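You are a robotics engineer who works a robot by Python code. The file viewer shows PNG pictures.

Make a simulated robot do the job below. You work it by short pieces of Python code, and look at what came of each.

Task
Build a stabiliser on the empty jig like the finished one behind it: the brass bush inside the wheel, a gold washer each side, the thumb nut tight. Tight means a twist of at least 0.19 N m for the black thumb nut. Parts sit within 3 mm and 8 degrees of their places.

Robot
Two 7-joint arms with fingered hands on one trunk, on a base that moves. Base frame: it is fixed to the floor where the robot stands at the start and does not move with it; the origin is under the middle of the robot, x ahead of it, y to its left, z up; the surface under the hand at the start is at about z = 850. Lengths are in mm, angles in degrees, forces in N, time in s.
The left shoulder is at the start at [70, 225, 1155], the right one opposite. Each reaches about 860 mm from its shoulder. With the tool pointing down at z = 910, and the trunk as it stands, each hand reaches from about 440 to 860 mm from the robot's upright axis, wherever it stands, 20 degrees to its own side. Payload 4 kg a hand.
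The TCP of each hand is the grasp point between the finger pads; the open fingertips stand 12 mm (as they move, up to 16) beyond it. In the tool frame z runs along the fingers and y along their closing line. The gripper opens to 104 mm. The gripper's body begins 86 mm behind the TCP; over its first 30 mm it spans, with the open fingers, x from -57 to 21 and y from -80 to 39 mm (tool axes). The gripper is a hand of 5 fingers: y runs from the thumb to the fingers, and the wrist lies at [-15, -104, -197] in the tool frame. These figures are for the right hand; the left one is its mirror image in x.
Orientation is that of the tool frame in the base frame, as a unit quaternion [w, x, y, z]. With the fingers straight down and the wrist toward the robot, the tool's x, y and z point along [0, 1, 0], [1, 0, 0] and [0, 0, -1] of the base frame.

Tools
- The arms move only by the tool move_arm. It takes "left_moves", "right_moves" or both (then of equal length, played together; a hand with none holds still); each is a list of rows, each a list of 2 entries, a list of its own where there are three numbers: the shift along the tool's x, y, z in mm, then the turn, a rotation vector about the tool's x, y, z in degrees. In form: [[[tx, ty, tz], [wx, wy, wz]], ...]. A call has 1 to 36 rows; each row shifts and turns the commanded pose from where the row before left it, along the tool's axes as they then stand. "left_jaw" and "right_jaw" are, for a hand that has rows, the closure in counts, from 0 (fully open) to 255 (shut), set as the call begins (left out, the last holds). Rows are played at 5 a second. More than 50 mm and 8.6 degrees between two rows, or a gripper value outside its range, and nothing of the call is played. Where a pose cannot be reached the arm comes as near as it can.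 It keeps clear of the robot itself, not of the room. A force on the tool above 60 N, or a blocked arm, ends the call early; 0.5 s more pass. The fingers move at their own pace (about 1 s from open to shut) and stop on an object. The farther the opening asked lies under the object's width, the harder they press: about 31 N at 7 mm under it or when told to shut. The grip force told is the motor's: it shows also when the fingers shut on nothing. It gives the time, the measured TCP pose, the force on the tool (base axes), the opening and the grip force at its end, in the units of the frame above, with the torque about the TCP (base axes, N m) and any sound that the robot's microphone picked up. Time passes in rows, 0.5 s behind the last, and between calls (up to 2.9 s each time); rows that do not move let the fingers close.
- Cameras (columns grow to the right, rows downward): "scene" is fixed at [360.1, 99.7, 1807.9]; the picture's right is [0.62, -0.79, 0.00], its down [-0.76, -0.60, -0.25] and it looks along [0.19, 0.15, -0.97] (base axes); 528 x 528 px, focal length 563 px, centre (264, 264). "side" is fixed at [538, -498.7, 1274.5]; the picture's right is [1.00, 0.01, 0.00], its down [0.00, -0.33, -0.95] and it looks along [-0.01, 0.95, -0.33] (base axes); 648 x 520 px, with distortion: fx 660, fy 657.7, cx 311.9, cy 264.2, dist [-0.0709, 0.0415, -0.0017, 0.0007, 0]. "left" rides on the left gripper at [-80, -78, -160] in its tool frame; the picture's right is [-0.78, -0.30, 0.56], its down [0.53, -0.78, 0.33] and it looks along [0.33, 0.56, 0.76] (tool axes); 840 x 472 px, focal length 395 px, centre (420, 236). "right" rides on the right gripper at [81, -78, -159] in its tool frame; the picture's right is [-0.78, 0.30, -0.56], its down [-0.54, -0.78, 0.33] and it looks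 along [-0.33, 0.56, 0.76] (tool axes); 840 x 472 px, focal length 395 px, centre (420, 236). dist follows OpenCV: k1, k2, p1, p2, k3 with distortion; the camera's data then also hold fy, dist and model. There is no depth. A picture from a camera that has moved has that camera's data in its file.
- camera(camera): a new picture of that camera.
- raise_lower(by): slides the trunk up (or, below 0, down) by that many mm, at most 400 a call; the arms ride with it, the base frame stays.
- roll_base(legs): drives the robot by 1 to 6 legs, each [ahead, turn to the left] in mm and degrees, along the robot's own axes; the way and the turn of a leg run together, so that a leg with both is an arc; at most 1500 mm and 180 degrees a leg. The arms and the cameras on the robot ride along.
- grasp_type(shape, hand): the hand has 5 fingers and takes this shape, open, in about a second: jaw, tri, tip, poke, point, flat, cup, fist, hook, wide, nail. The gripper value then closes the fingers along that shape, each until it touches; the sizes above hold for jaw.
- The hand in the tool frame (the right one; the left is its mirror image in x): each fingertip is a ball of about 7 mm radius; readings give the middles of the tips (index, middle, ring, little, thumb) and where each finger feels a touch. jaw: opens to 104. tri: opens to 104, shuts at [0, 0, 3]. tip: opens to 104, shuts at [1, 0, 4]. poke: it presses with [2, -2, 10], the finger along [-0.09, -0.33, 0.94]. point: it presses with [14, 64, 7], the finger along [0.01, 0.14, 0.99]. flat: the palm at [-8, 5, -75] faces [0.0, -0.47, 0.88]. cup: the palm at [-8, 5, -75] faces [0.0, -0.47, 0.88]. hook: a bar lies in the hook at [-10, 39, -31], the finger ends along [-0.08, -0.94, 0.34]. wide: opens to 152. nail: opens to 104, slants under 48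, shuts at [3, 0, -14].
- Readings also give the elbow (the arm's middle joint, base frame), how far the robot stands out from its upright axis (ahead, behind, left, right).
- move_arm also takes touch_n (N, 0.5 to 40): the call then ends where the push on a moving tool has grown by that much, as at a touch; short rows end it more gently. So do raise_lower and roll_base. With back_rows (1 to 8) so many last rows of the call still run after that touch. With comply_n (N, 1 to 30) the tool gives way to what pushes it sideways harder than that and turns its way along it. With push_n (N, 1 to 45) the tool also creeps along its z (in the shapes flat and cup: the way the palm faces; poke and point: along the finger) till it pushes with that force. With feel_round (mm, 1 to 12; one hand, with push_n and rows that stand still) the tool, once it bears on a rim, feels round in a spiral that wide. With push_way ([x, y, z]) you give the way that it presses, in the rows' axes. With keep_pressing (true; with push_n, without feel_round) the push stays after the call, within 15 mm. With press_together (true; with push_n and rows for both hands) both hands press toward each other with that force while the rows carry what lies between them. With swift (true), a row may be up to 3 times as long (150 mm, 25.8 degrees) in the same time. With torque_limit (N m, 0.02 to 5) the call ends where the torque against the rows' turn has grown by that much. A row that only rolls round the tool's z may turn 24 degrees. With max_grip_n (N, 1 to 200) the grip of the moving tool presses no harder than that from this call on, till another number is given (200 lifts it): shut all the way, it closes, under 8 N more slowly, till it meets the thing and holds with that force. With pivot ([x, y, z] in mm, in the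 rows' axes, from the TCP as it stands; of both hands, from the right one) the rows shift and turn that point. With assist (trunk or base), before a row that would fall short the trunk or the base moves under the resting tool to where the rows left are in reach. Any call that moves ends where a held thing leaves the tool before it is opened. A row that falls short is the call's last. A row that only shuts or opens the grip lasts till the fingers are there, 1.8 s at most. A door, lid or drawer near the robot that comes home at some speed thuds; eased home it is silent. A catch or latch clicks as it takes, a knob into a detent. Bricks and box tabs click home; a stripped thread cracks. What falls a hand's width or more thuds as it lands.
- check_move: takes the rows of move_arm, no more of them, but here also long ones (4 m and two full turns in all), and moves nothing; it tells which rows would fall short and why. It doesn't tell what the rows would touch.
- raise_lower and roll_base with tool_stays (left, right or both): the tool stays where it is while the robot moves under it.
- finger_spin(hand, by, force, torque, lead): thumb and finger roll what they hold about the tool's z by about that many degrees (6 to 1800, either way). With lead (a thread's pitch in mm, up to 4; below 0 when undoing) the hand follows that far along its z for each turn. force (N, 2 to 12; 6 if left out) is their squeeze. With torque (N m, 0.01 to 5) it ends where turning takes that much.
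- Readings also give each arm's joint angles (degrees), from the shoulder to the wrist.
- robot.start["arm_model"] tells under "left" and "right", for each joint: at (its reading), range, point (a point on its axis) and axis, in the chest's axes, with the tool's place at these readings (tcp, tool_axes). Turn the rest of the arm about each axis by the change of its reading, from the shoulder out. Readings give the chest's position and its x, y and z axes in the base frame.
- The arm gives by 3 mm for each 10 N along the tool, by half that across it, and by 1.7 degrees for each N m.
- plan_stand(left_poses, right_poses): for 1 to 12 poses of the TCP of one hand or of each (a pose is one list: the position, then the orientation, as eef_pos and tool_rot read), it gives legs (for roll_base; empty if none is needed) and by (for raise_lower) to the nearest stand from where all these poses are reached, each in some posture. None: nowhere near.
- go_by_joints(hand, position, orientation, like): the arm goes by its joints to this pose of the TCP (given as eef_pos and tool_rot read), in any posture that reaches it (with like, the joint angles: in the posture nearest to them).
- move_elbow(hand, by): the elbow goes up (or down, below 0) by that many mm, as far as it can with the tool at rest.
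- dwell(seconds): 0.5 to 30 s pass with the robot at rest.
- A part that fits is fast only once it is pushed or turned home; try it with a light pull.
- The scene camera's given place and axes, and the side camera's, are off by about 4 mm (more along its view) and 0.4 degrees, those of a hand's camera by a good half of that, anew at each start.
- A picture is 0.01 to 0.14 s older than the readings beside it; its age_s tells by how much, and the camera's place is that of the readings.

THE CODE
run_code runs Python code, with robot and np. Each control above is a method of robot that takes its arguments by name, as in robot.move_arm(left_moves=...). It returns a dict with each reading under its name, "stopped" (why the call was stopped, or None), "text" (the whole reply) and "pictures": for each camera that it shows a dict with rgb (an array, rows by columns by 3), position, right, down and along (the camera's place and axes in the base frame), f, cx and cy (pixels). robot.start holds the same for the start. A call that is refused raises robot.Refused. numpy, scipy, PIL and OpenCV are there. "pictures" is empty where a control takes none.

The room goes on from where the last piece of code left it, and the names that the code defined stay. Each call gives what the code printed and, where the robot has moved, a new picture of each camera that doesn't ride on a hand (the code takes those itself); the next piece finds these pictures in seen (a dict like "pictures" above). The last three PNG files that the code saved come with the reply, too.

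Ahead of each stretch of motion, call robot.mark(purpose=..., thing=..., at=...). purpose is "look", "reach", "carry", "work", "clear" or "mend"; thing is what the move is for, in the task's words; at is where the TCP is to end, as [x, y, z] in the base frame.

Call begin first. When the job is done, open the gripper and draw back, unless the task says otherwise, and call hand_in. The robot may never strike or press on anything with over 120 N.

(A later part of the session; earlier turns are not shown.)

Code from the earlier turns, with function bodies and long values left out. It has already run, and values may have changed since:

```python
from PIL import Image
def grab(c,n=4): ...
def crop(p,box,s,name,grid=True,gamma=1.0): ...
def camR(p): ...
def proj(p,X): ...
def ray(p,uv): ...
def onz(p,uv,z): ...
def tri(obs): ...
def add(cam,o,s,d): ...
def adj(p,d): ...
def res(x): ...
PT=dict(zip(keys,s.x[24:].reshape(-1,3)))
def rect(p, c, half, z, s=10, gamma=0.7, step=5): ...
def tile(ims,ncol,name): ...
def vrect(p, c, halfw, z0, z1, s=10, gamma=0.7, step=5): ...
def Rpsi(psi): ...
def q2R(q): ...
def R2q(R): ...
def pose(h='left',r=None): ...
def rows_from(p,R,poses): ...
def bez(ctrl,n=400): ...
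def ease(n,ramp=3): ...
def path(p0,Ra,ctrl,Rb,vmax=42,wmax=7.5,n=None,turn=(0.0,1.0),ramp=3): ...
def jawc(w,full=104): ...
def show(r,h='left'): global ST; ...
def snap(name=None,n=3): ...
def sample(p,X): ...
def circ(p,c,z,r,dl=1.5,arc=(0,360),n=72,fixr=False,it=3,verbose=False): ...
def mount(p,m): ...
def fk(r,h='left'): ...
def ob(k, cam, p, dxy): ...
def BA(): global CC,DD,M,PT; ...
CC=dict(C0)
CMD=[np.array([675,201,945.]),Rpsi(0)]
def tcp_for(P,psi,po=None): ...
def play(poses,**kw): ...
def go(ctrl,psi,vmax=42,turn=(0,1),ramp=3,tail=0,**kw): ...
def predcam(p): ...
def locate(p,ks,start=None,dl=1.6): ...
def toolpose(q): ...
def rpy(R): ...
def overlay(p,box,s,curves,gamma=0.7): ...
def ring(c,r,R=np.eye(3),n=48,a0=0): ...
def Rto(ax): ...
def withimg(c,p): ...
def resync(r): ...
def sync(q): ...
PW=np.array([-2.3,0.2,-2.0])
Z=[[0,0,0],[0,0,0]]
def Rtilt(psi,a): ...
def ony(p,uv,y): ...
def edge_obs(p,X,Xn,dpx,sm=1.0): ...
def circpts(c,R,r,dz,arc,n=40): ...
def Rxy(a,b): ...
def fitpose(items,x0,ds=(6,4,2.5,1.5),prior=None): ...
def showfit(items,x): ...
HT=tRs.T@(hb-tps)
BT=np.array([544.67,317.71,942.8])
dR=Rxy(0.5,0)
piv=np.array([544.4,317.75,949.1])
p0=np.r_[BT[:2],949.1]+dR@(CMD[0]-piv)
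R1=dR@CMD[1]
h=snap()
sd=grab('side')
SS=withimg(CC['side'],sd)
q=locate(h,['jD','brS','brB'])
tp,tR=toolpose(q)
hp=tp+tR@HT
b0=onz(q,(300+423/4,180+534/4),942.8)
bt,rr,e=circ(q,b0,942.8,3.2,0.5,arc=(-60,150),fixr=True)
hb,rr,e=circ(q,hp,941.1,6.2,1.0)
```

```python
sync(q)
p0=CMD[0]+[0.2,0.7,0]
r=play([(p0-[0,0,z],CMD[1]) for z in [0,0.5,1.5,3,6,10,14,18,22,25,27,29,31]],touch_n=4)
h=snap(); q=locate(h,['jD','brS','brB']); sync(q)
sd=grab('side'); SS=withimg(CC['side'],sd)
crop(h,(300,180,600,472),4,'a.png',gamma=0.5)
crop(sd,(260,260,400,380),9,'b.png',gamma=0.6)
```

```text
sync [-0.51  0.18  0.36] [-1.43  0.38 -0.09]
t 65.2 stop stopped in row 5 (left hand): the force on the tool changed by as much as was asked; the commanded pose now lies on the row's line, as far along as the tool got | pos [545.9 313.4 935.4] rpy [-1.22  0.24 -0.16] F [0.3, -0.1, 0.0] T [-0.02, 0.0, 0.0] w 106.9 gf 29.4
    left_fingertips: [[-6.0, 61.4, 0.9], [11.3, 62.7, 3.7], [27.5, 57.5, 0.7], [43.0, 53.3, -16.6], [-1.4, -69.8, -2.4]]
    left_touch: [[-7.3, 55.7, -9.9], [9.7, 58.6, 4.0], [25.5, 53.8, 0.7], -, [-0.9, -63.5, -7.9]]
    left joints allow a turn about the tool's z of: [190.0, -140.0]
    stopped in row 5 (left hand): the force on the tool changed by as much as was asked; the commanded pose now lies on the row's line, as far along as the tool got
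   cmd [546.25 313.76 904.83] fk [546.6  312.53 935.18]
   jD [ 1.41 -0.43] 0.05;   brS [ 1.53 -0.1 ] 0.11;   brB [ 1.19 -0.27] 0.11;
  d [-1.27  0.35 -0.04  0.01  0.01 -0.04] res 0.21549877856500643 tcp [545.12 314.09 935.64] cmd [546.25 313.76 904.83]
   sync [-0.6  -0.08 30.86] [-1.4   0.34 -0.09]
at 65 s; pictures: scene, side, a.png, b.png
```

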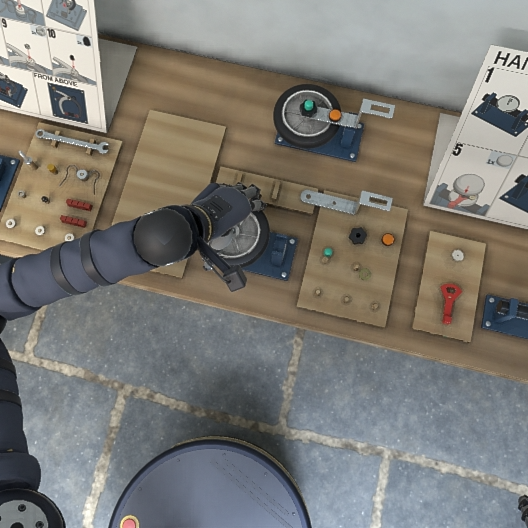

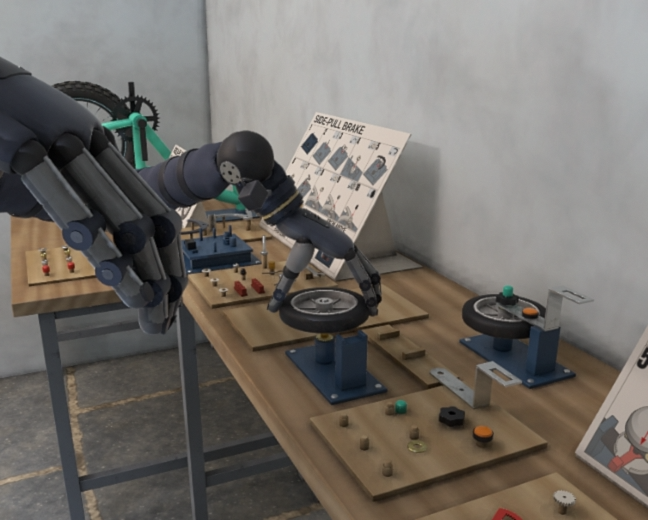

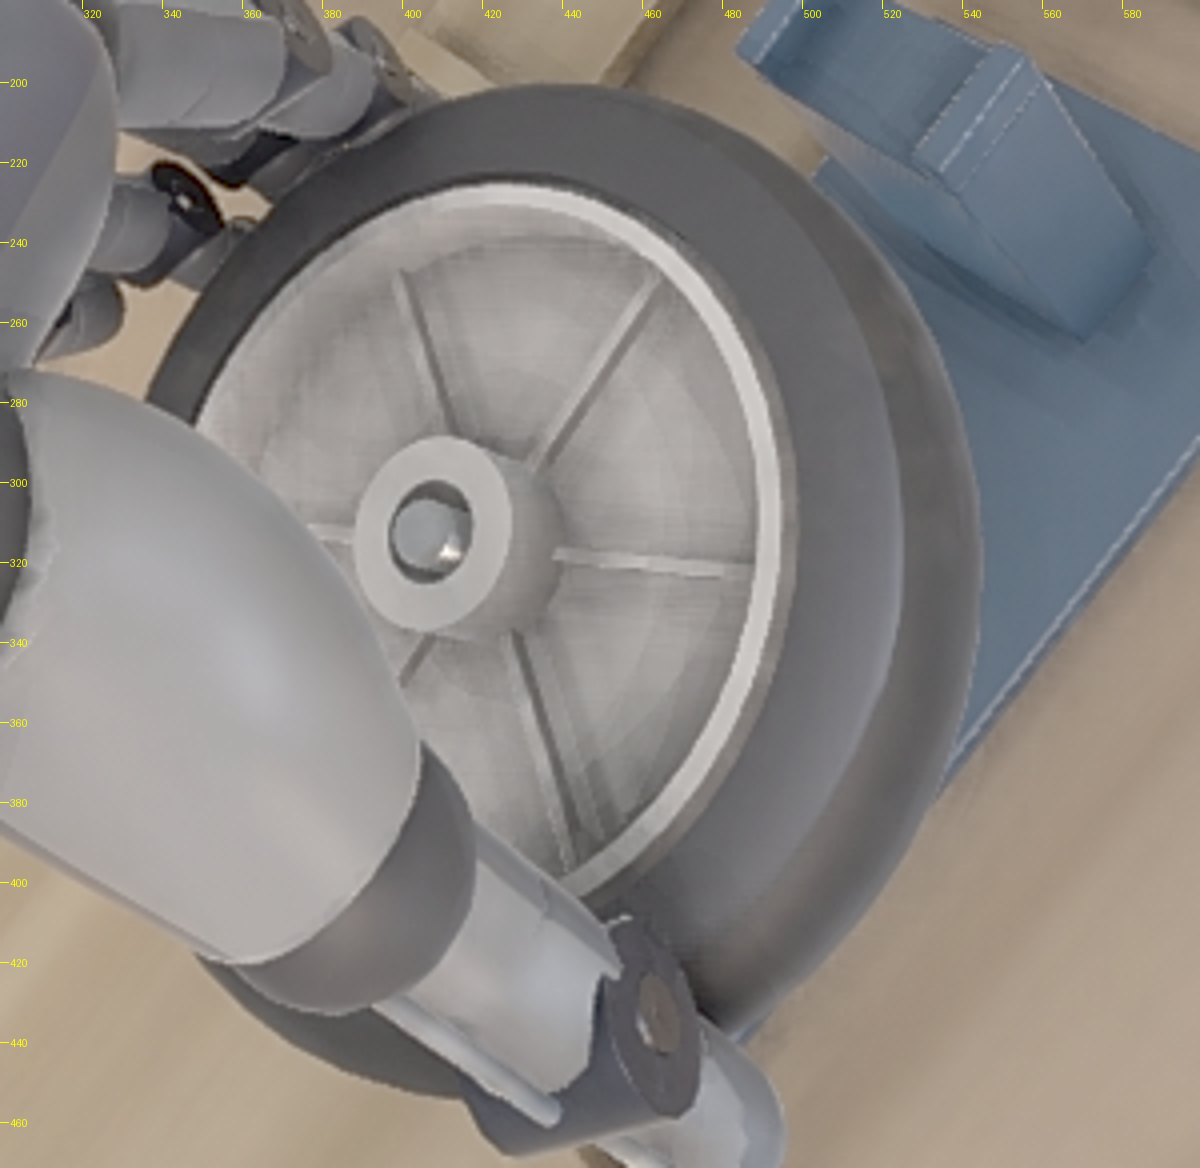

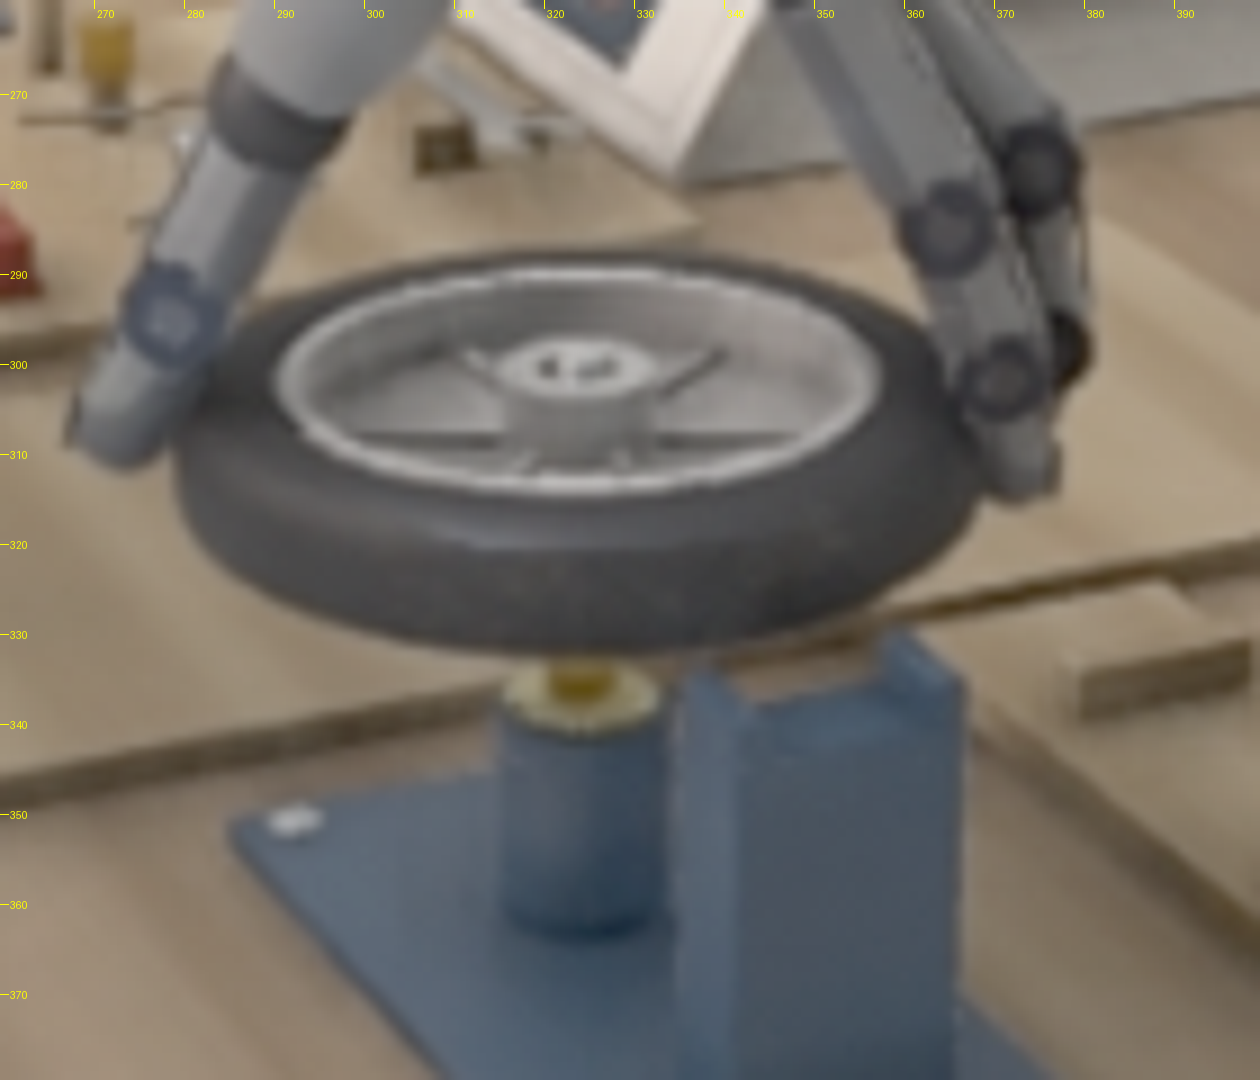

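```python
way=[float(v) for v in CMD[1].T@np.array([0,0,-1.])]
r=show(robot.move_arm(left_moves=[Z]*3,push_n=8,feel_round=2.5,push_way=way))
h=snap(); q=locate(h,['jD','brS','brB']); sync(q)
sd=grab('side'); SS=withimg(CC['side'],sd)
crop(h,(300,180,600,472),4,'a.png',gamma=0.5)
crop(sd,(260,260,400,380),9,'b.png',gamma=0.6)
```

```text
t 74.7 stop stopped in row 3 (left hand): it sank and bears again, or is held from two sides; the commanded pose is now the measured one | pos [549.2 313.9 909.1] rpy [-1.13  0.97 -0.01] F [-1.1, -0.4, 1.0] T [0.02, 0.0, 0.02] w 106.9 gf 30.7
    left_mean force: [-0.11, -0.03, 2.48]
    left_fingertips: [[-7.3, 61.5, 1.6], [11.3, 62.7, 3.7], [27.5, 57.5, 0.7], [43.0, 53.3, -16.6], [-1.4, -69.8, -2.4]]
    left_touch: [[-7.2, 56.3, -9.7], [10.8, 57.3, 4.1], [25.7, 53.4, 1.9], -, [-1.6, -62.4, -7.8]]
    left joints allow a turn about the tool's z of: [190.0, -140.0]
    the left tool went since the first touch: [2.7, 0.6, -26.3]
    stopped in row 3 (left hand): it sank and bears again, or is held from two sides; the commanded pose is now the measured one
   jD [1.4  0.99] 0.05;   brS [1.91 1.41] 0.18;   brB [1.79 1.45] 0.1;
  d [-1.03 -0.95 -0.61 -0.01  0.02 -0.07] res 0.14558430087566876 tcp [549.56 313.69 909.9 ] cmd [545.65 313.68 935.69]
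   sync [  2.68   0.26 -26.25] [-1.19  0.95 -0.05]
at 75 s; pictures: scene, side, a.png, b.png
```

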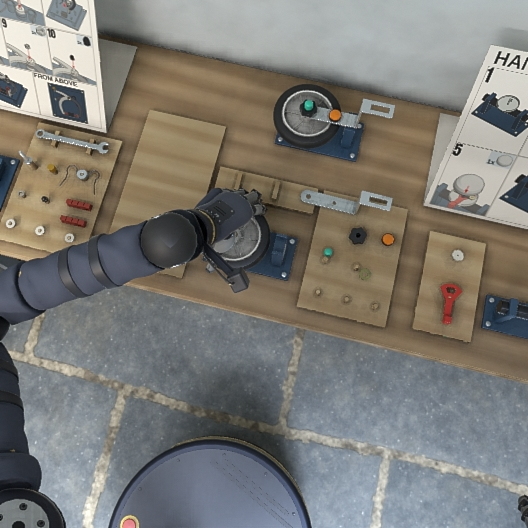

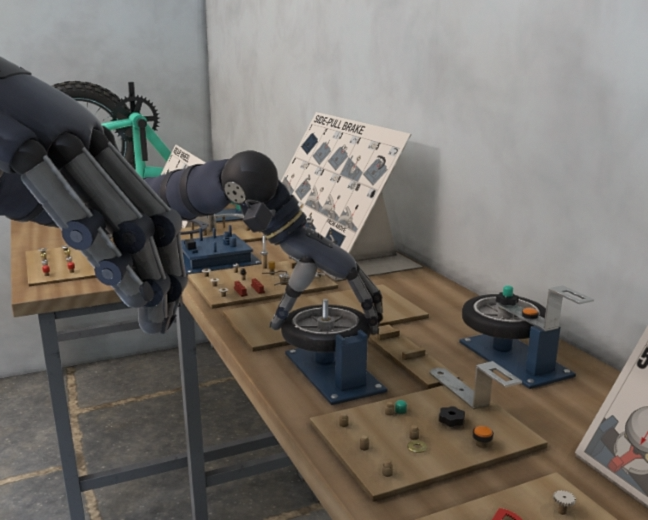

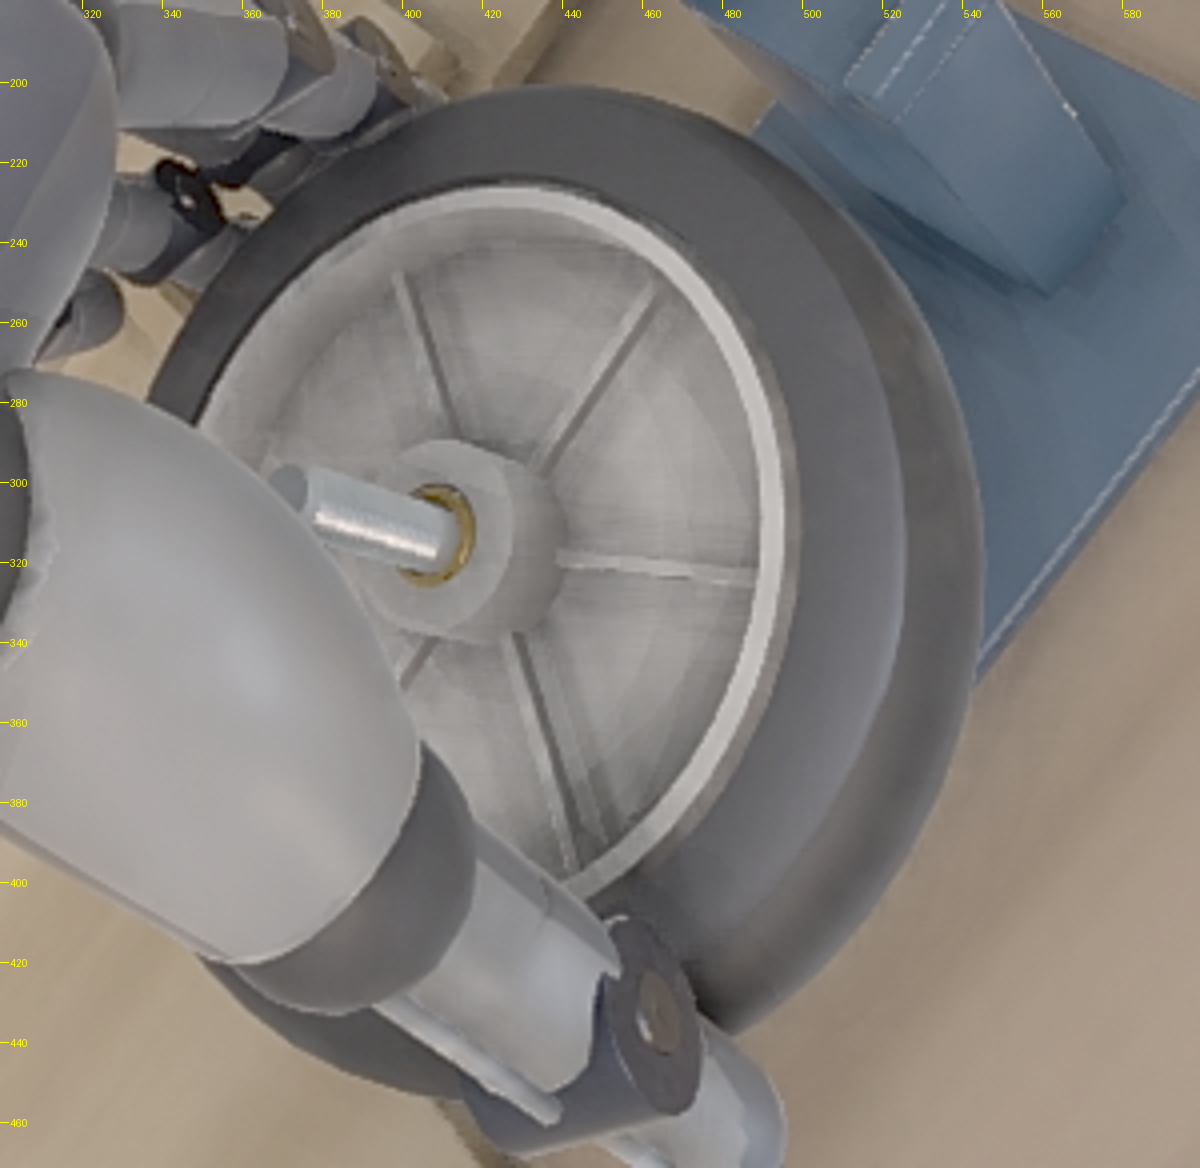

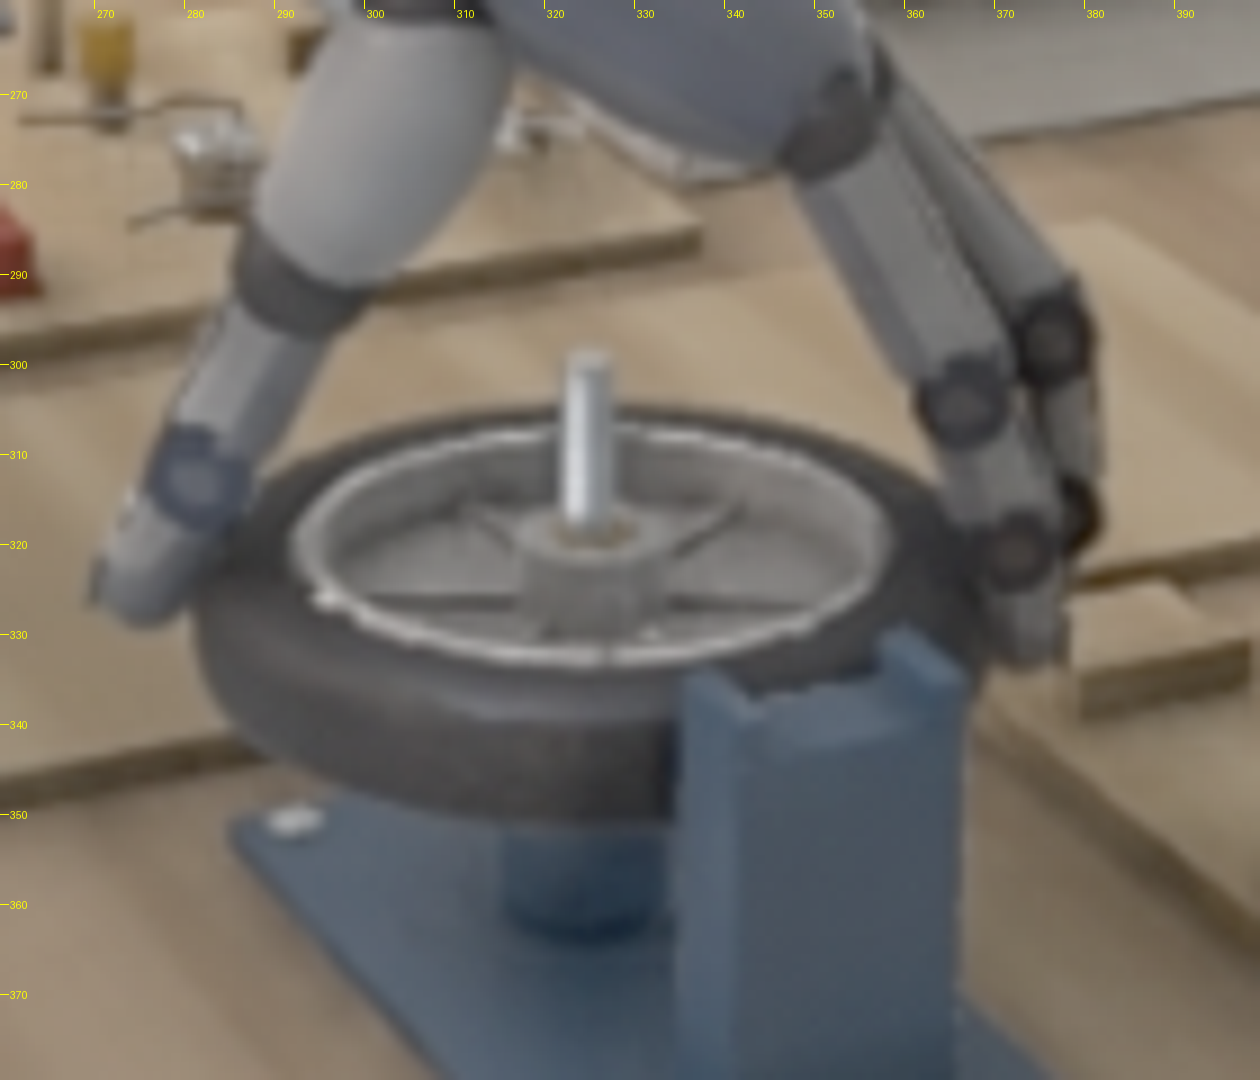

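```python
robot.mark(purpose='clear',thing='wheel',at=list(np.round(CMD[0]+[0,0,60])))
r=play([(CMD[0]+[-1.5,0,0],CMD[1])],left_jaw=jawc(142,152))
g=tcp_for([*PT['w2'][:2],859.0],25,PW)
robot.mark(purpose='reach',thing='second gold washer',at=list(np.round(g)))
p0=CMD[0].copy()
r=go([p0+[0,0,35],p0+[5,-10,75],[600,200,985],g+[-3,8,90],g+[0,0,68]],25,vmax=36,turn=(0.2,0.95))
r=show(robot.grasp_type(shape='nail',hand='left'))
h=snap(); q=locate(h,['w2','p3','p2','refl']); sync(q)
sd=grab('side'); SS=withimg(CC['side'],sd); sc=grab('scene')
crop(h,(300,150,650,420),4,'a.png',gamma=0.6)
crop(sc,(190,190,310,290),10,'b.png',gamma=0.6)
```

```text
t 75.3 stop None | pos [547.7 311.9 908.4] rpy [-1.13  0.97 -0.01] F [0.5, -0.4, 0.5] T [0.0, 0.01, 0.0] w 107.3 gf 0.1
    left_fingertips: [[-7.1, 65.5, -0.5], [11.2, 65.1, 3.0], [26.8, 61.4, 0.2], [43.0, 53.9, -16.8], [-1.5, -71.0, -3.3]]
    left_touch: [[-7.4, 56.5, -11.4], [10.3, 58.3, 2.6], -, -, [-1.0, -61.9, -6.8]]
    left joints allow a turn about the tool's z of: [190.0, -140.0]
   cmd [546.83 313.94 909.44] fk [546.89 311.7  907.06]
t 78.0 stop None | pos [644.8 108.1 921.9] rpy [ 0.25  0.03 25.07] F [-0.5, 0.5, 0.2] T [0.0, 0.05, 0.01] w 141.7 gf 0.0
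    left_fingertips: [[-5.8, 77.8, -9.7], [10.8, 77.9, -9.4], [27.7, 78.1, -11.6], [44.7, 73.9, -33.0], [0.3, -78.6, -10.2]]
    left joints allow a turn about the tool's z of: [140.0, -80.0]
   cmd [642.97 109.41 925.  ] fk [643.21 108.   921.48]
t 78.9 stop None | pos [644.7 108.1 922.1] rpy [ 0.19  0.12 25.07] F [0.2, -0.2, 0.3] T [-0.03, 0.03, 0.01] w 102.8 gf 0.1
    left_fingertips: [[-0.2, 57.8, 3.4], [9.0, -1.7, -41.3], [25.4, -7.1, -51.7], [37.2, -8.9, -56.2], [-1.9, -60.6, 2.7]]
   w2 [-1.21 -0.62] 0.07;   p3 [-1.05 -0.1 ] 0.09;   p2 [-1.4  -1.16] 0.17;   refl [-1.3  -1.01] 0.06;
  d [ 1.23  0.94 -0.29  0.   -0.01 -0.01] res 0.9224192421922339 tcp [643.85 109.8  922.27] cmd [642.97 109.41 925.  ]
   sync [ 0.58  0.56 -2.68] [ 0.14  0.11 24.92]
at 79 s; pictures: scene, side, a.png, b.png
```

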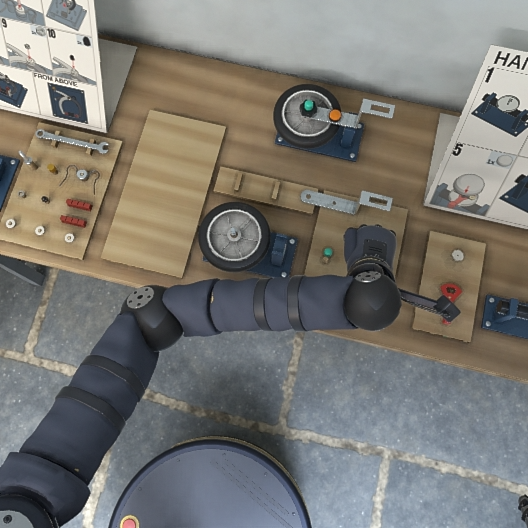

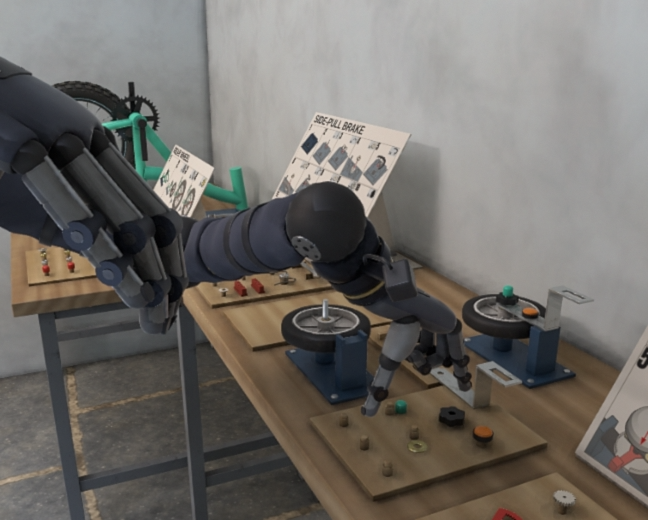

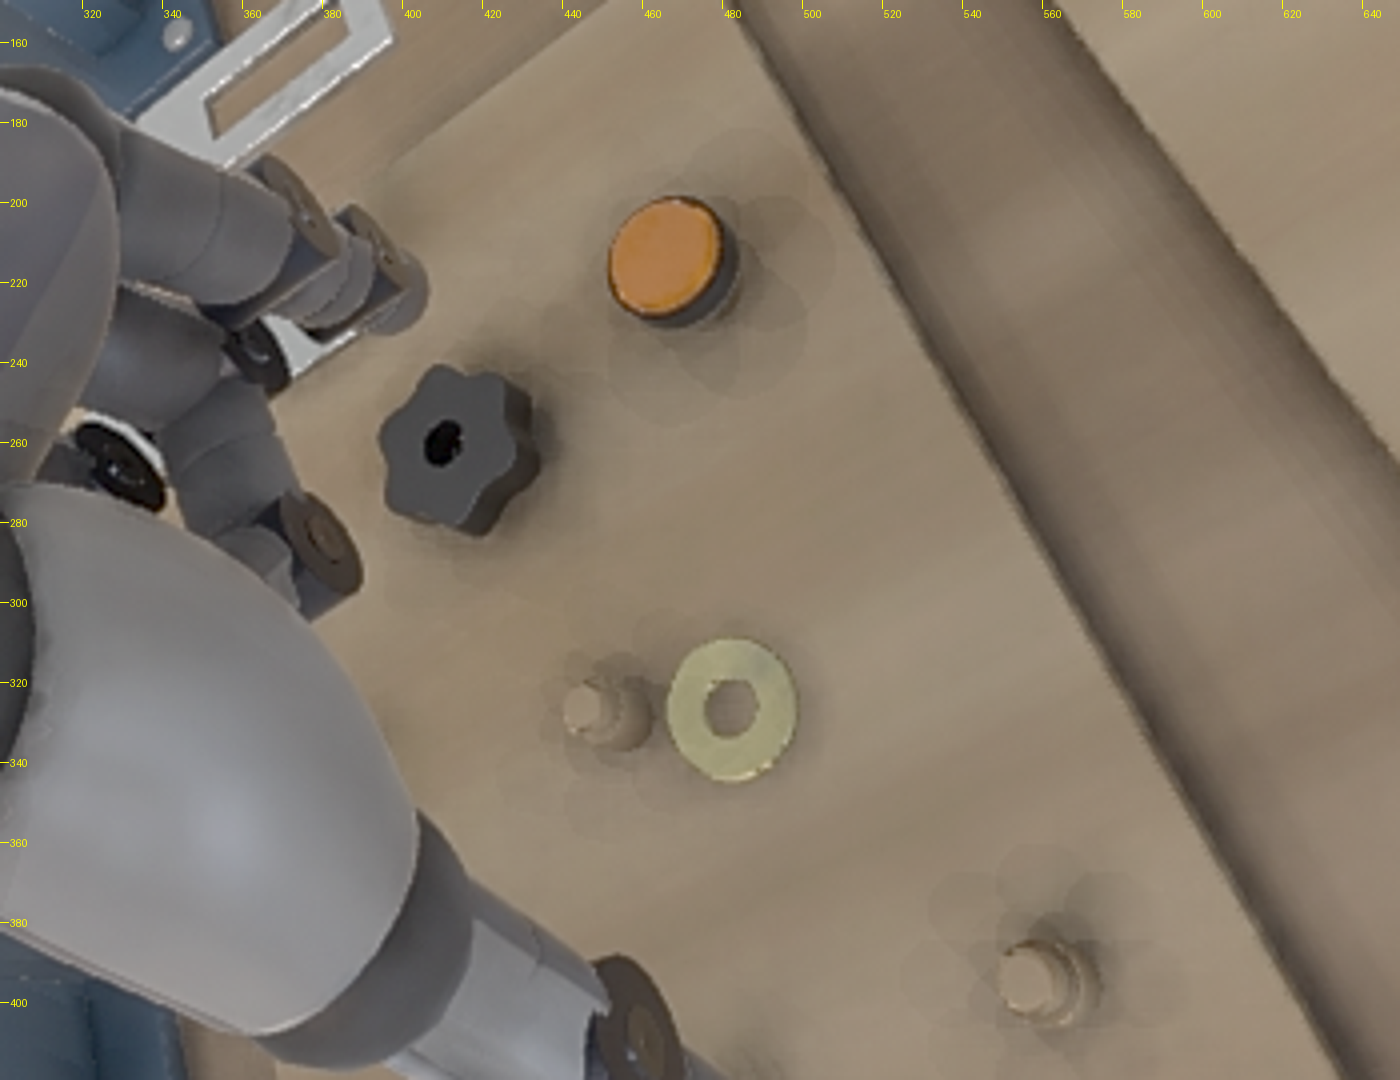

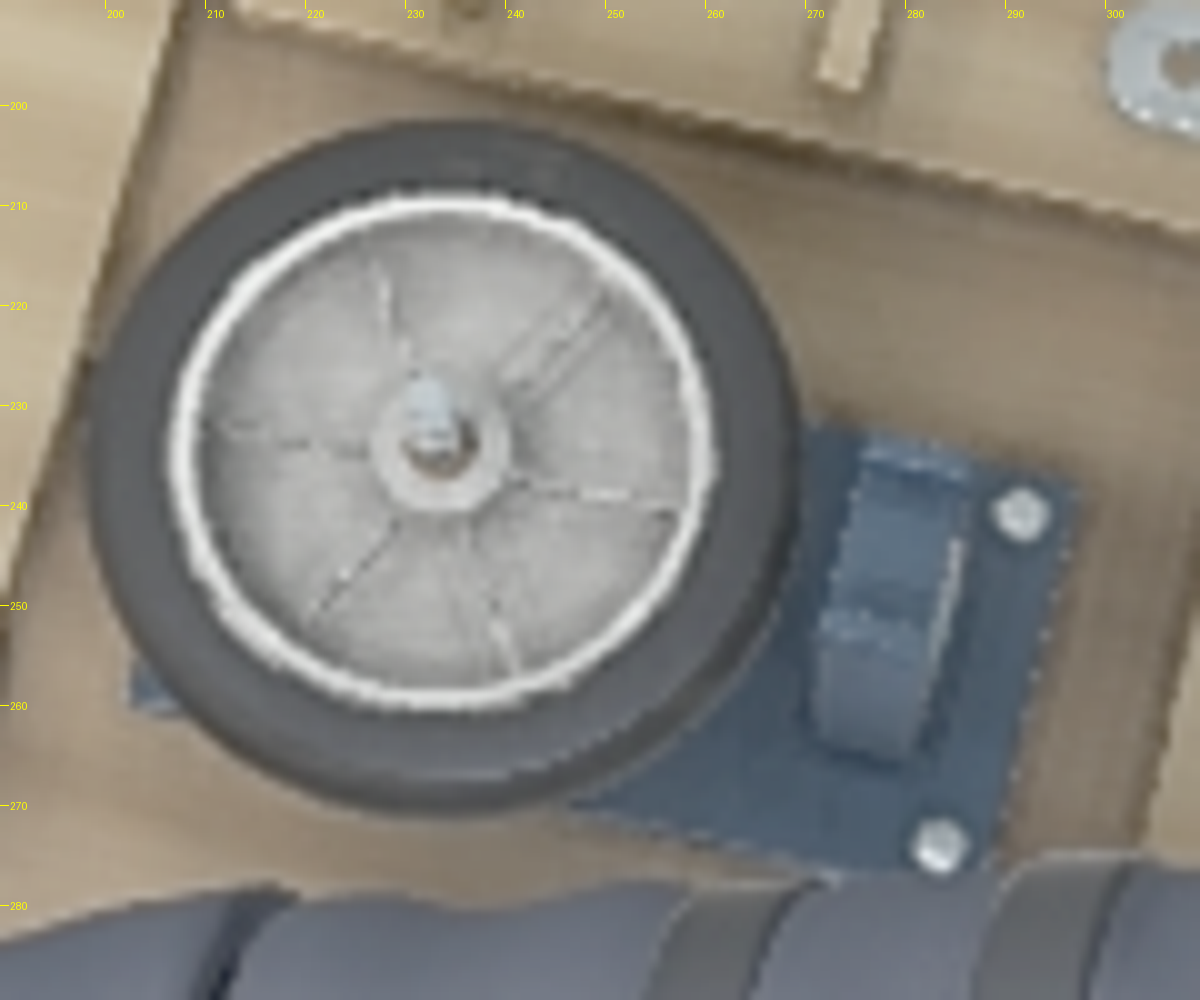

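```python
g=tcp_for([*PT['w2'][:2],858.5],25,np.array([-2.6,-0.4,-2.0]))
r=go([g+[0,0,25],g],25,vmax=14,left_jaw=jawc(32))
h=snap(); q=locate(h,['w2','refl']); sync(q)
tp,tR=toolpose(q); print('washer in tool',tR.T@(PT['w2']-tp))
crop(h,(340,200,560,400),5,'a.png',gamma=0.6)
sd=grab('side'); crop(sd,(270,280,500,470),6,'b.png',gamma=0.7)
```

```text
t 81.0 stop None | pos [643.9 108.3 857.3] rpy [ 0.1   0.06 24.91] F [0.7, 0.1, 0.6] T [0.0, 0.01, 0.01] w 29.5 gf 0.1
    left_fingertips: [[-2.0, 20.2, -14.5], [9.3, -4.2, -47.9], [25.3, -8.1, -56.2], [37.2, -7.5, -61.9], [-2.5, -22.5, -14.6]]
    left joints allow a turn about the tool's z of: [130.0, -80.0]
   cmd [643.39 109.94 856.5 ] fk [643.49 108.54 855.6 ]
   w2 [-0.81 -1.19] 0.15;   refl [-0.5  -1.24] 0.11;
  d [ 0.82  1.43 -0.36  0.01 -0.01  0.01] res 0.1449079858836626 tcp [643.83 109.49 855.9 ] cmd [643.39 109.94 856.5 ]
   sync [-0.   -0.06 -0.43] [ 0.2   0.08 25.  ]
washer in tool [-2.54 -0.37 -0.95]
at 81 s; pictures: scene, side, a.png, b.png
```

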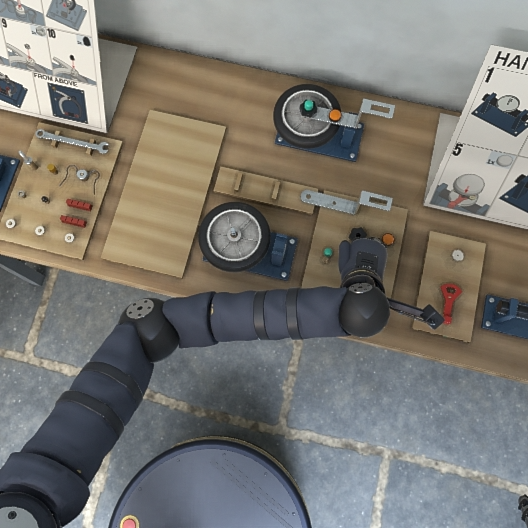

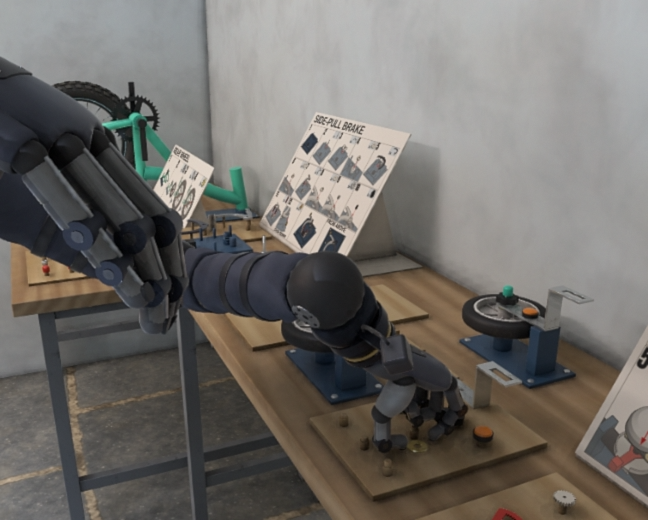

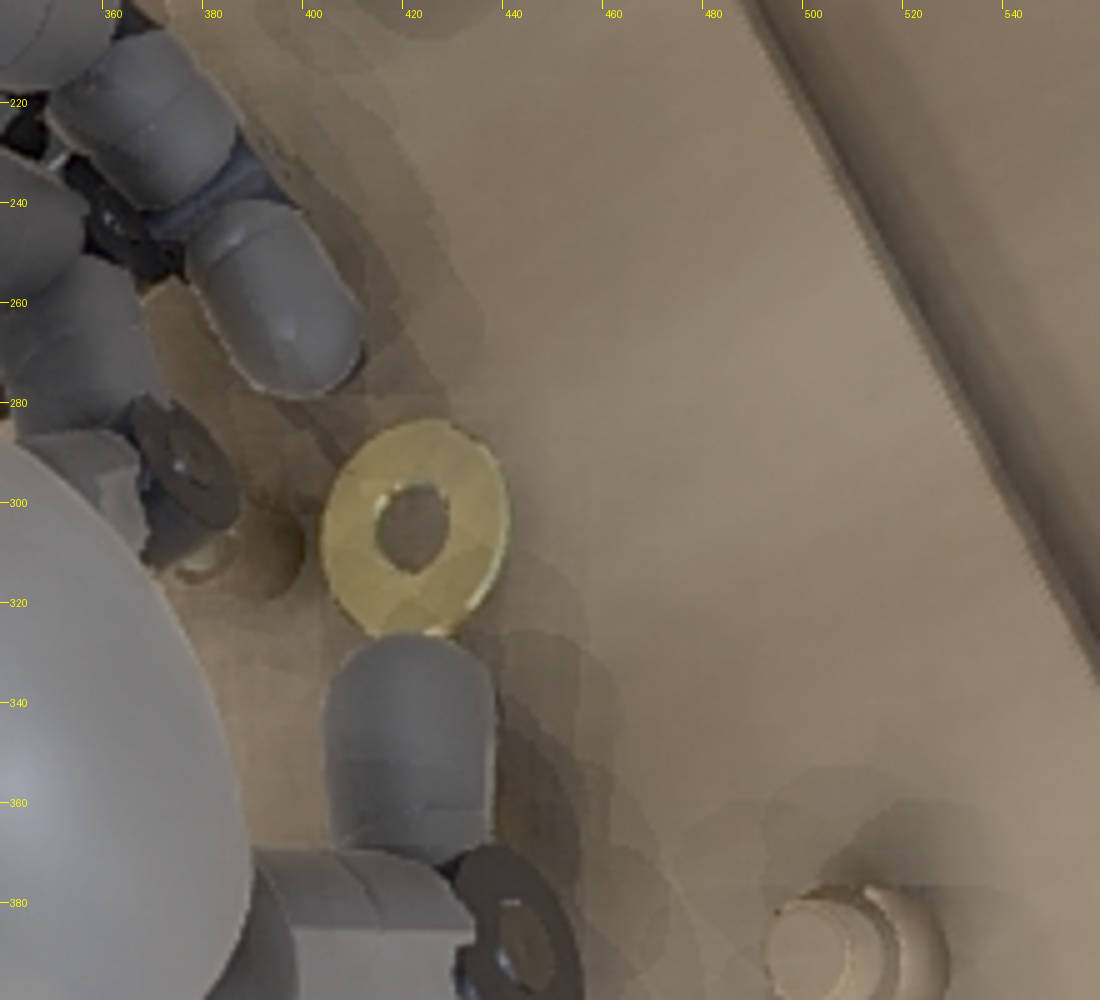

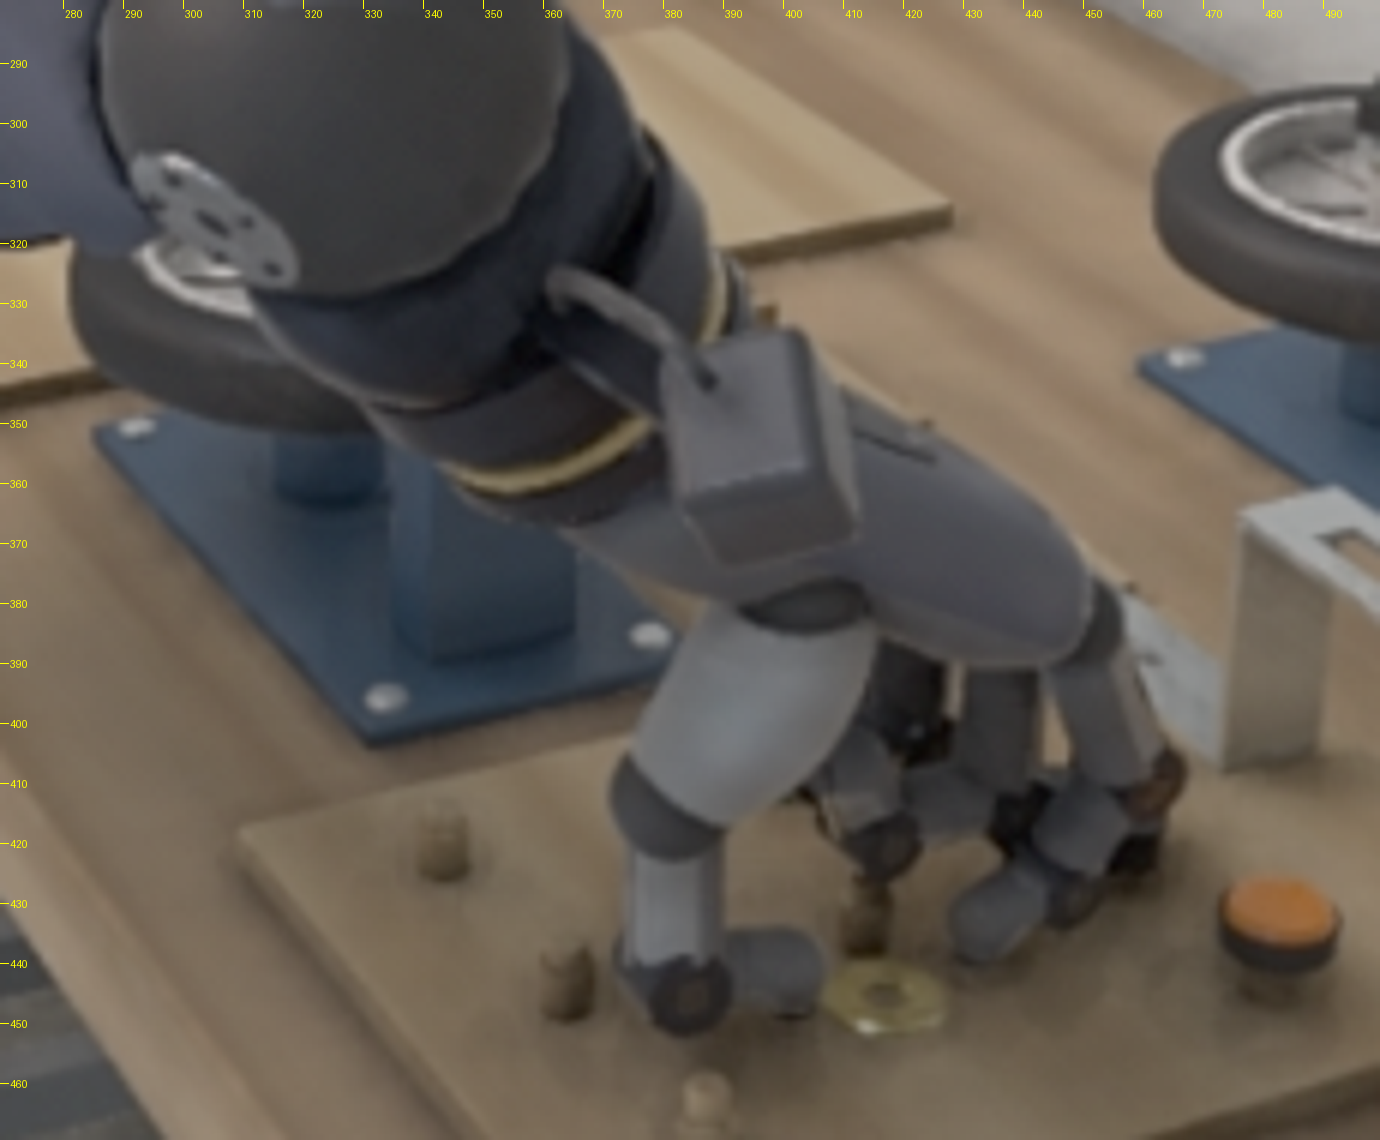

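```python
r=show(robot.move_arm(left_moves=[Z]*5,push_n=3))
r=show(robot.move_arm(left_moves=[Z]*4,left_jaw=255,max_grip_n=5,push_n=3))
h=snap(); q=locate(h,['refl']); sync(q)
crop(h,(360,240,480,360),8,'a.png',gamma=0.6)
```

```text
t 82.3 stop None | pos [644.6 109.3 851.1] rpy [ 0.25  0.03 25.07] F [0.3, -0.1, 2.0] T [0.0, -0.02, 0.01] w 32.7 gf 0.1
    left_mean force: [0.13, 0.25, 0.6]
    left_fingertips: [[-2.0, 22.7, -13.4], [9.4, -3.6, -47.5], [24.6, -6.6, -54.8], [36.0, -7.9, -62.0], [-1.0, -24.3, -15.2]]
    left_touch: [[-6.7, 19.0, -7.0], -, -, -, [-2.0, -23.1, -6.7]]
    left joints allow a turn about the tool's z of: [140.0, -80.0]
t 83.6 stop None | pos [643.4 108.8 850.9] rpy [ 0.1   0.06 24.91] F [-0.2, -0.5, 3.4] T [-0.03, 0.0, -0.02] w 16.1 gf 4.6
    left_mean force: [0.39, 0.23, 3.13]
    left_fingertips: [[-2.6, 14.5, -14.3], [8.2, -5.2, -49.5], [25.5, -7.2, -56.4], [36.0, -8.3, -63.9], [-1.6, -17.0, -15.0]]
    left_touch: [[-2.2, 9.7, -7.8], -, -, -, [-0.6, -12.3, -7.6]]
    left joints allow a turn about the tool's z of: [140.0, -80.0]
   refl [-1.73 -1.25] 0.12;
  d [ 0.78  0.3   1.06  0.01 -0.01 -0.  ] res 0.036382929200442504 tcp [642.79 108.67 852.42] cmd [643.39 109.88 856.07]
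   sync [-0.61 -0.84 -3.41] [ 0.21  0.03 24.83]
at 84 s; pictures: scene, side, a.png
```

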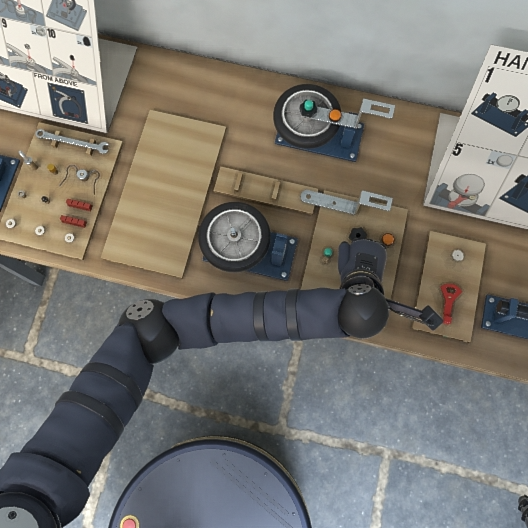

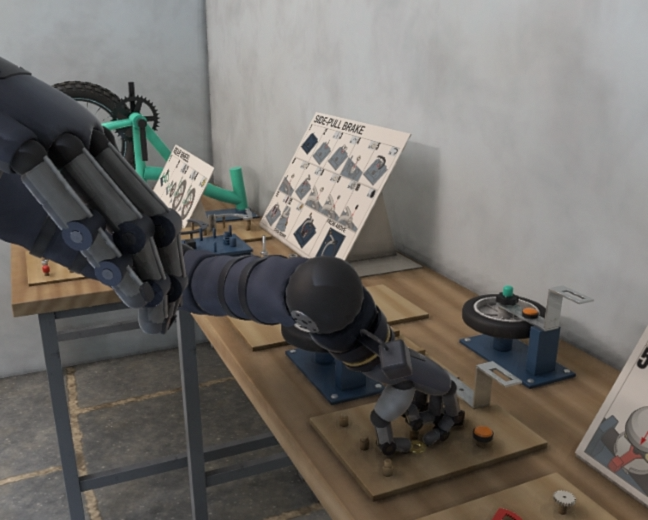

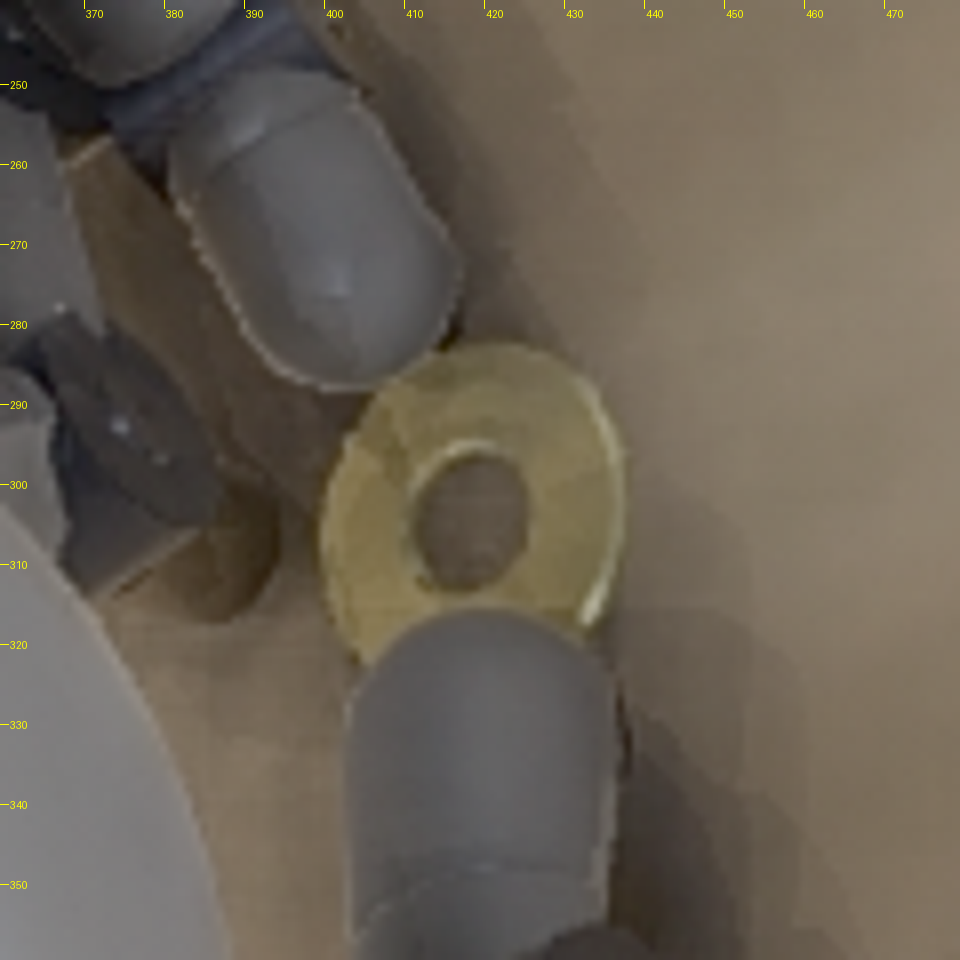

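```python
CMD[0][2]=851.2
WT=np.array([-2.3,-1.5,-4.8])
g=tcp_for(BT+[0.3,0,7.5],25,WT)
robot.mark(purpose='carry',thing='second gold washer',at=list(np.round(g-[0,0,32])))
p0=CMD[0].copy()
lift=[(p0+[0,0,z],CMD[1]) for z in (6,14,22)]
ps=path(lift[-1][0],CMD[1],[p0+[0,0,70],[615,165,965],g+[12,-25,22],g],Rpsi(25),vmax=32,ramp=2.5)
r=play(lift+ps)
h=snap(); q=locate(h,['jD','jC','p1']); sync(q)
crop(h,(360,240,540,380),6,'a.png',gamma=0.6)
sd=grab('side'); crop(sd,(280,260,380,360),10,'b.png',gamma=0.7)
Image.fromarray(h['rgb']).save('c.png')
```

```text
t 87.0 stop None | pos [547.1 319.5 945.1] rpy [ 0.19  0.12 24.91] F [-0.4, 0.0, 0.6] T [0.0, 0.02, -0.03] w 16.0 gf 5.3
    left_fingertips: [[-3.5, 14.7, -14.1], [9.0, -3.5, -56.9], [25.0, -6.1, -62.1], [36.8, -6.5, -69.4], [-2.5, -17.1, -14.4]]
    left_touch: [[-1.0, 10.4, -6.9], -, -, -, [-0.6, -11.2, -7.7]]
    left joints allow a turn about the tool's z of: [220.0, -110.0]
   cmd [545.36 320.43 945.5 ] fk [546.01 319.89 945.1 ]
   jD [-0.2   1.58] 0.08;   jC [0.04 1.77] 0.04;   p1 [0.57 0.09] 0.09;
  d [ 0.75 -1.12 -3.72 -0.   -0.02 -0.06] res 1.041996693422277 tcp [546.56 320.65 942.43] cmd [545.36 320.43 945.5 ]
   sync [ 1.14  0.59 -2.81] [ 0.21  0.04 24.85]
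at 87 s; pictures: scene, side, a.png, b.png, c.png
```

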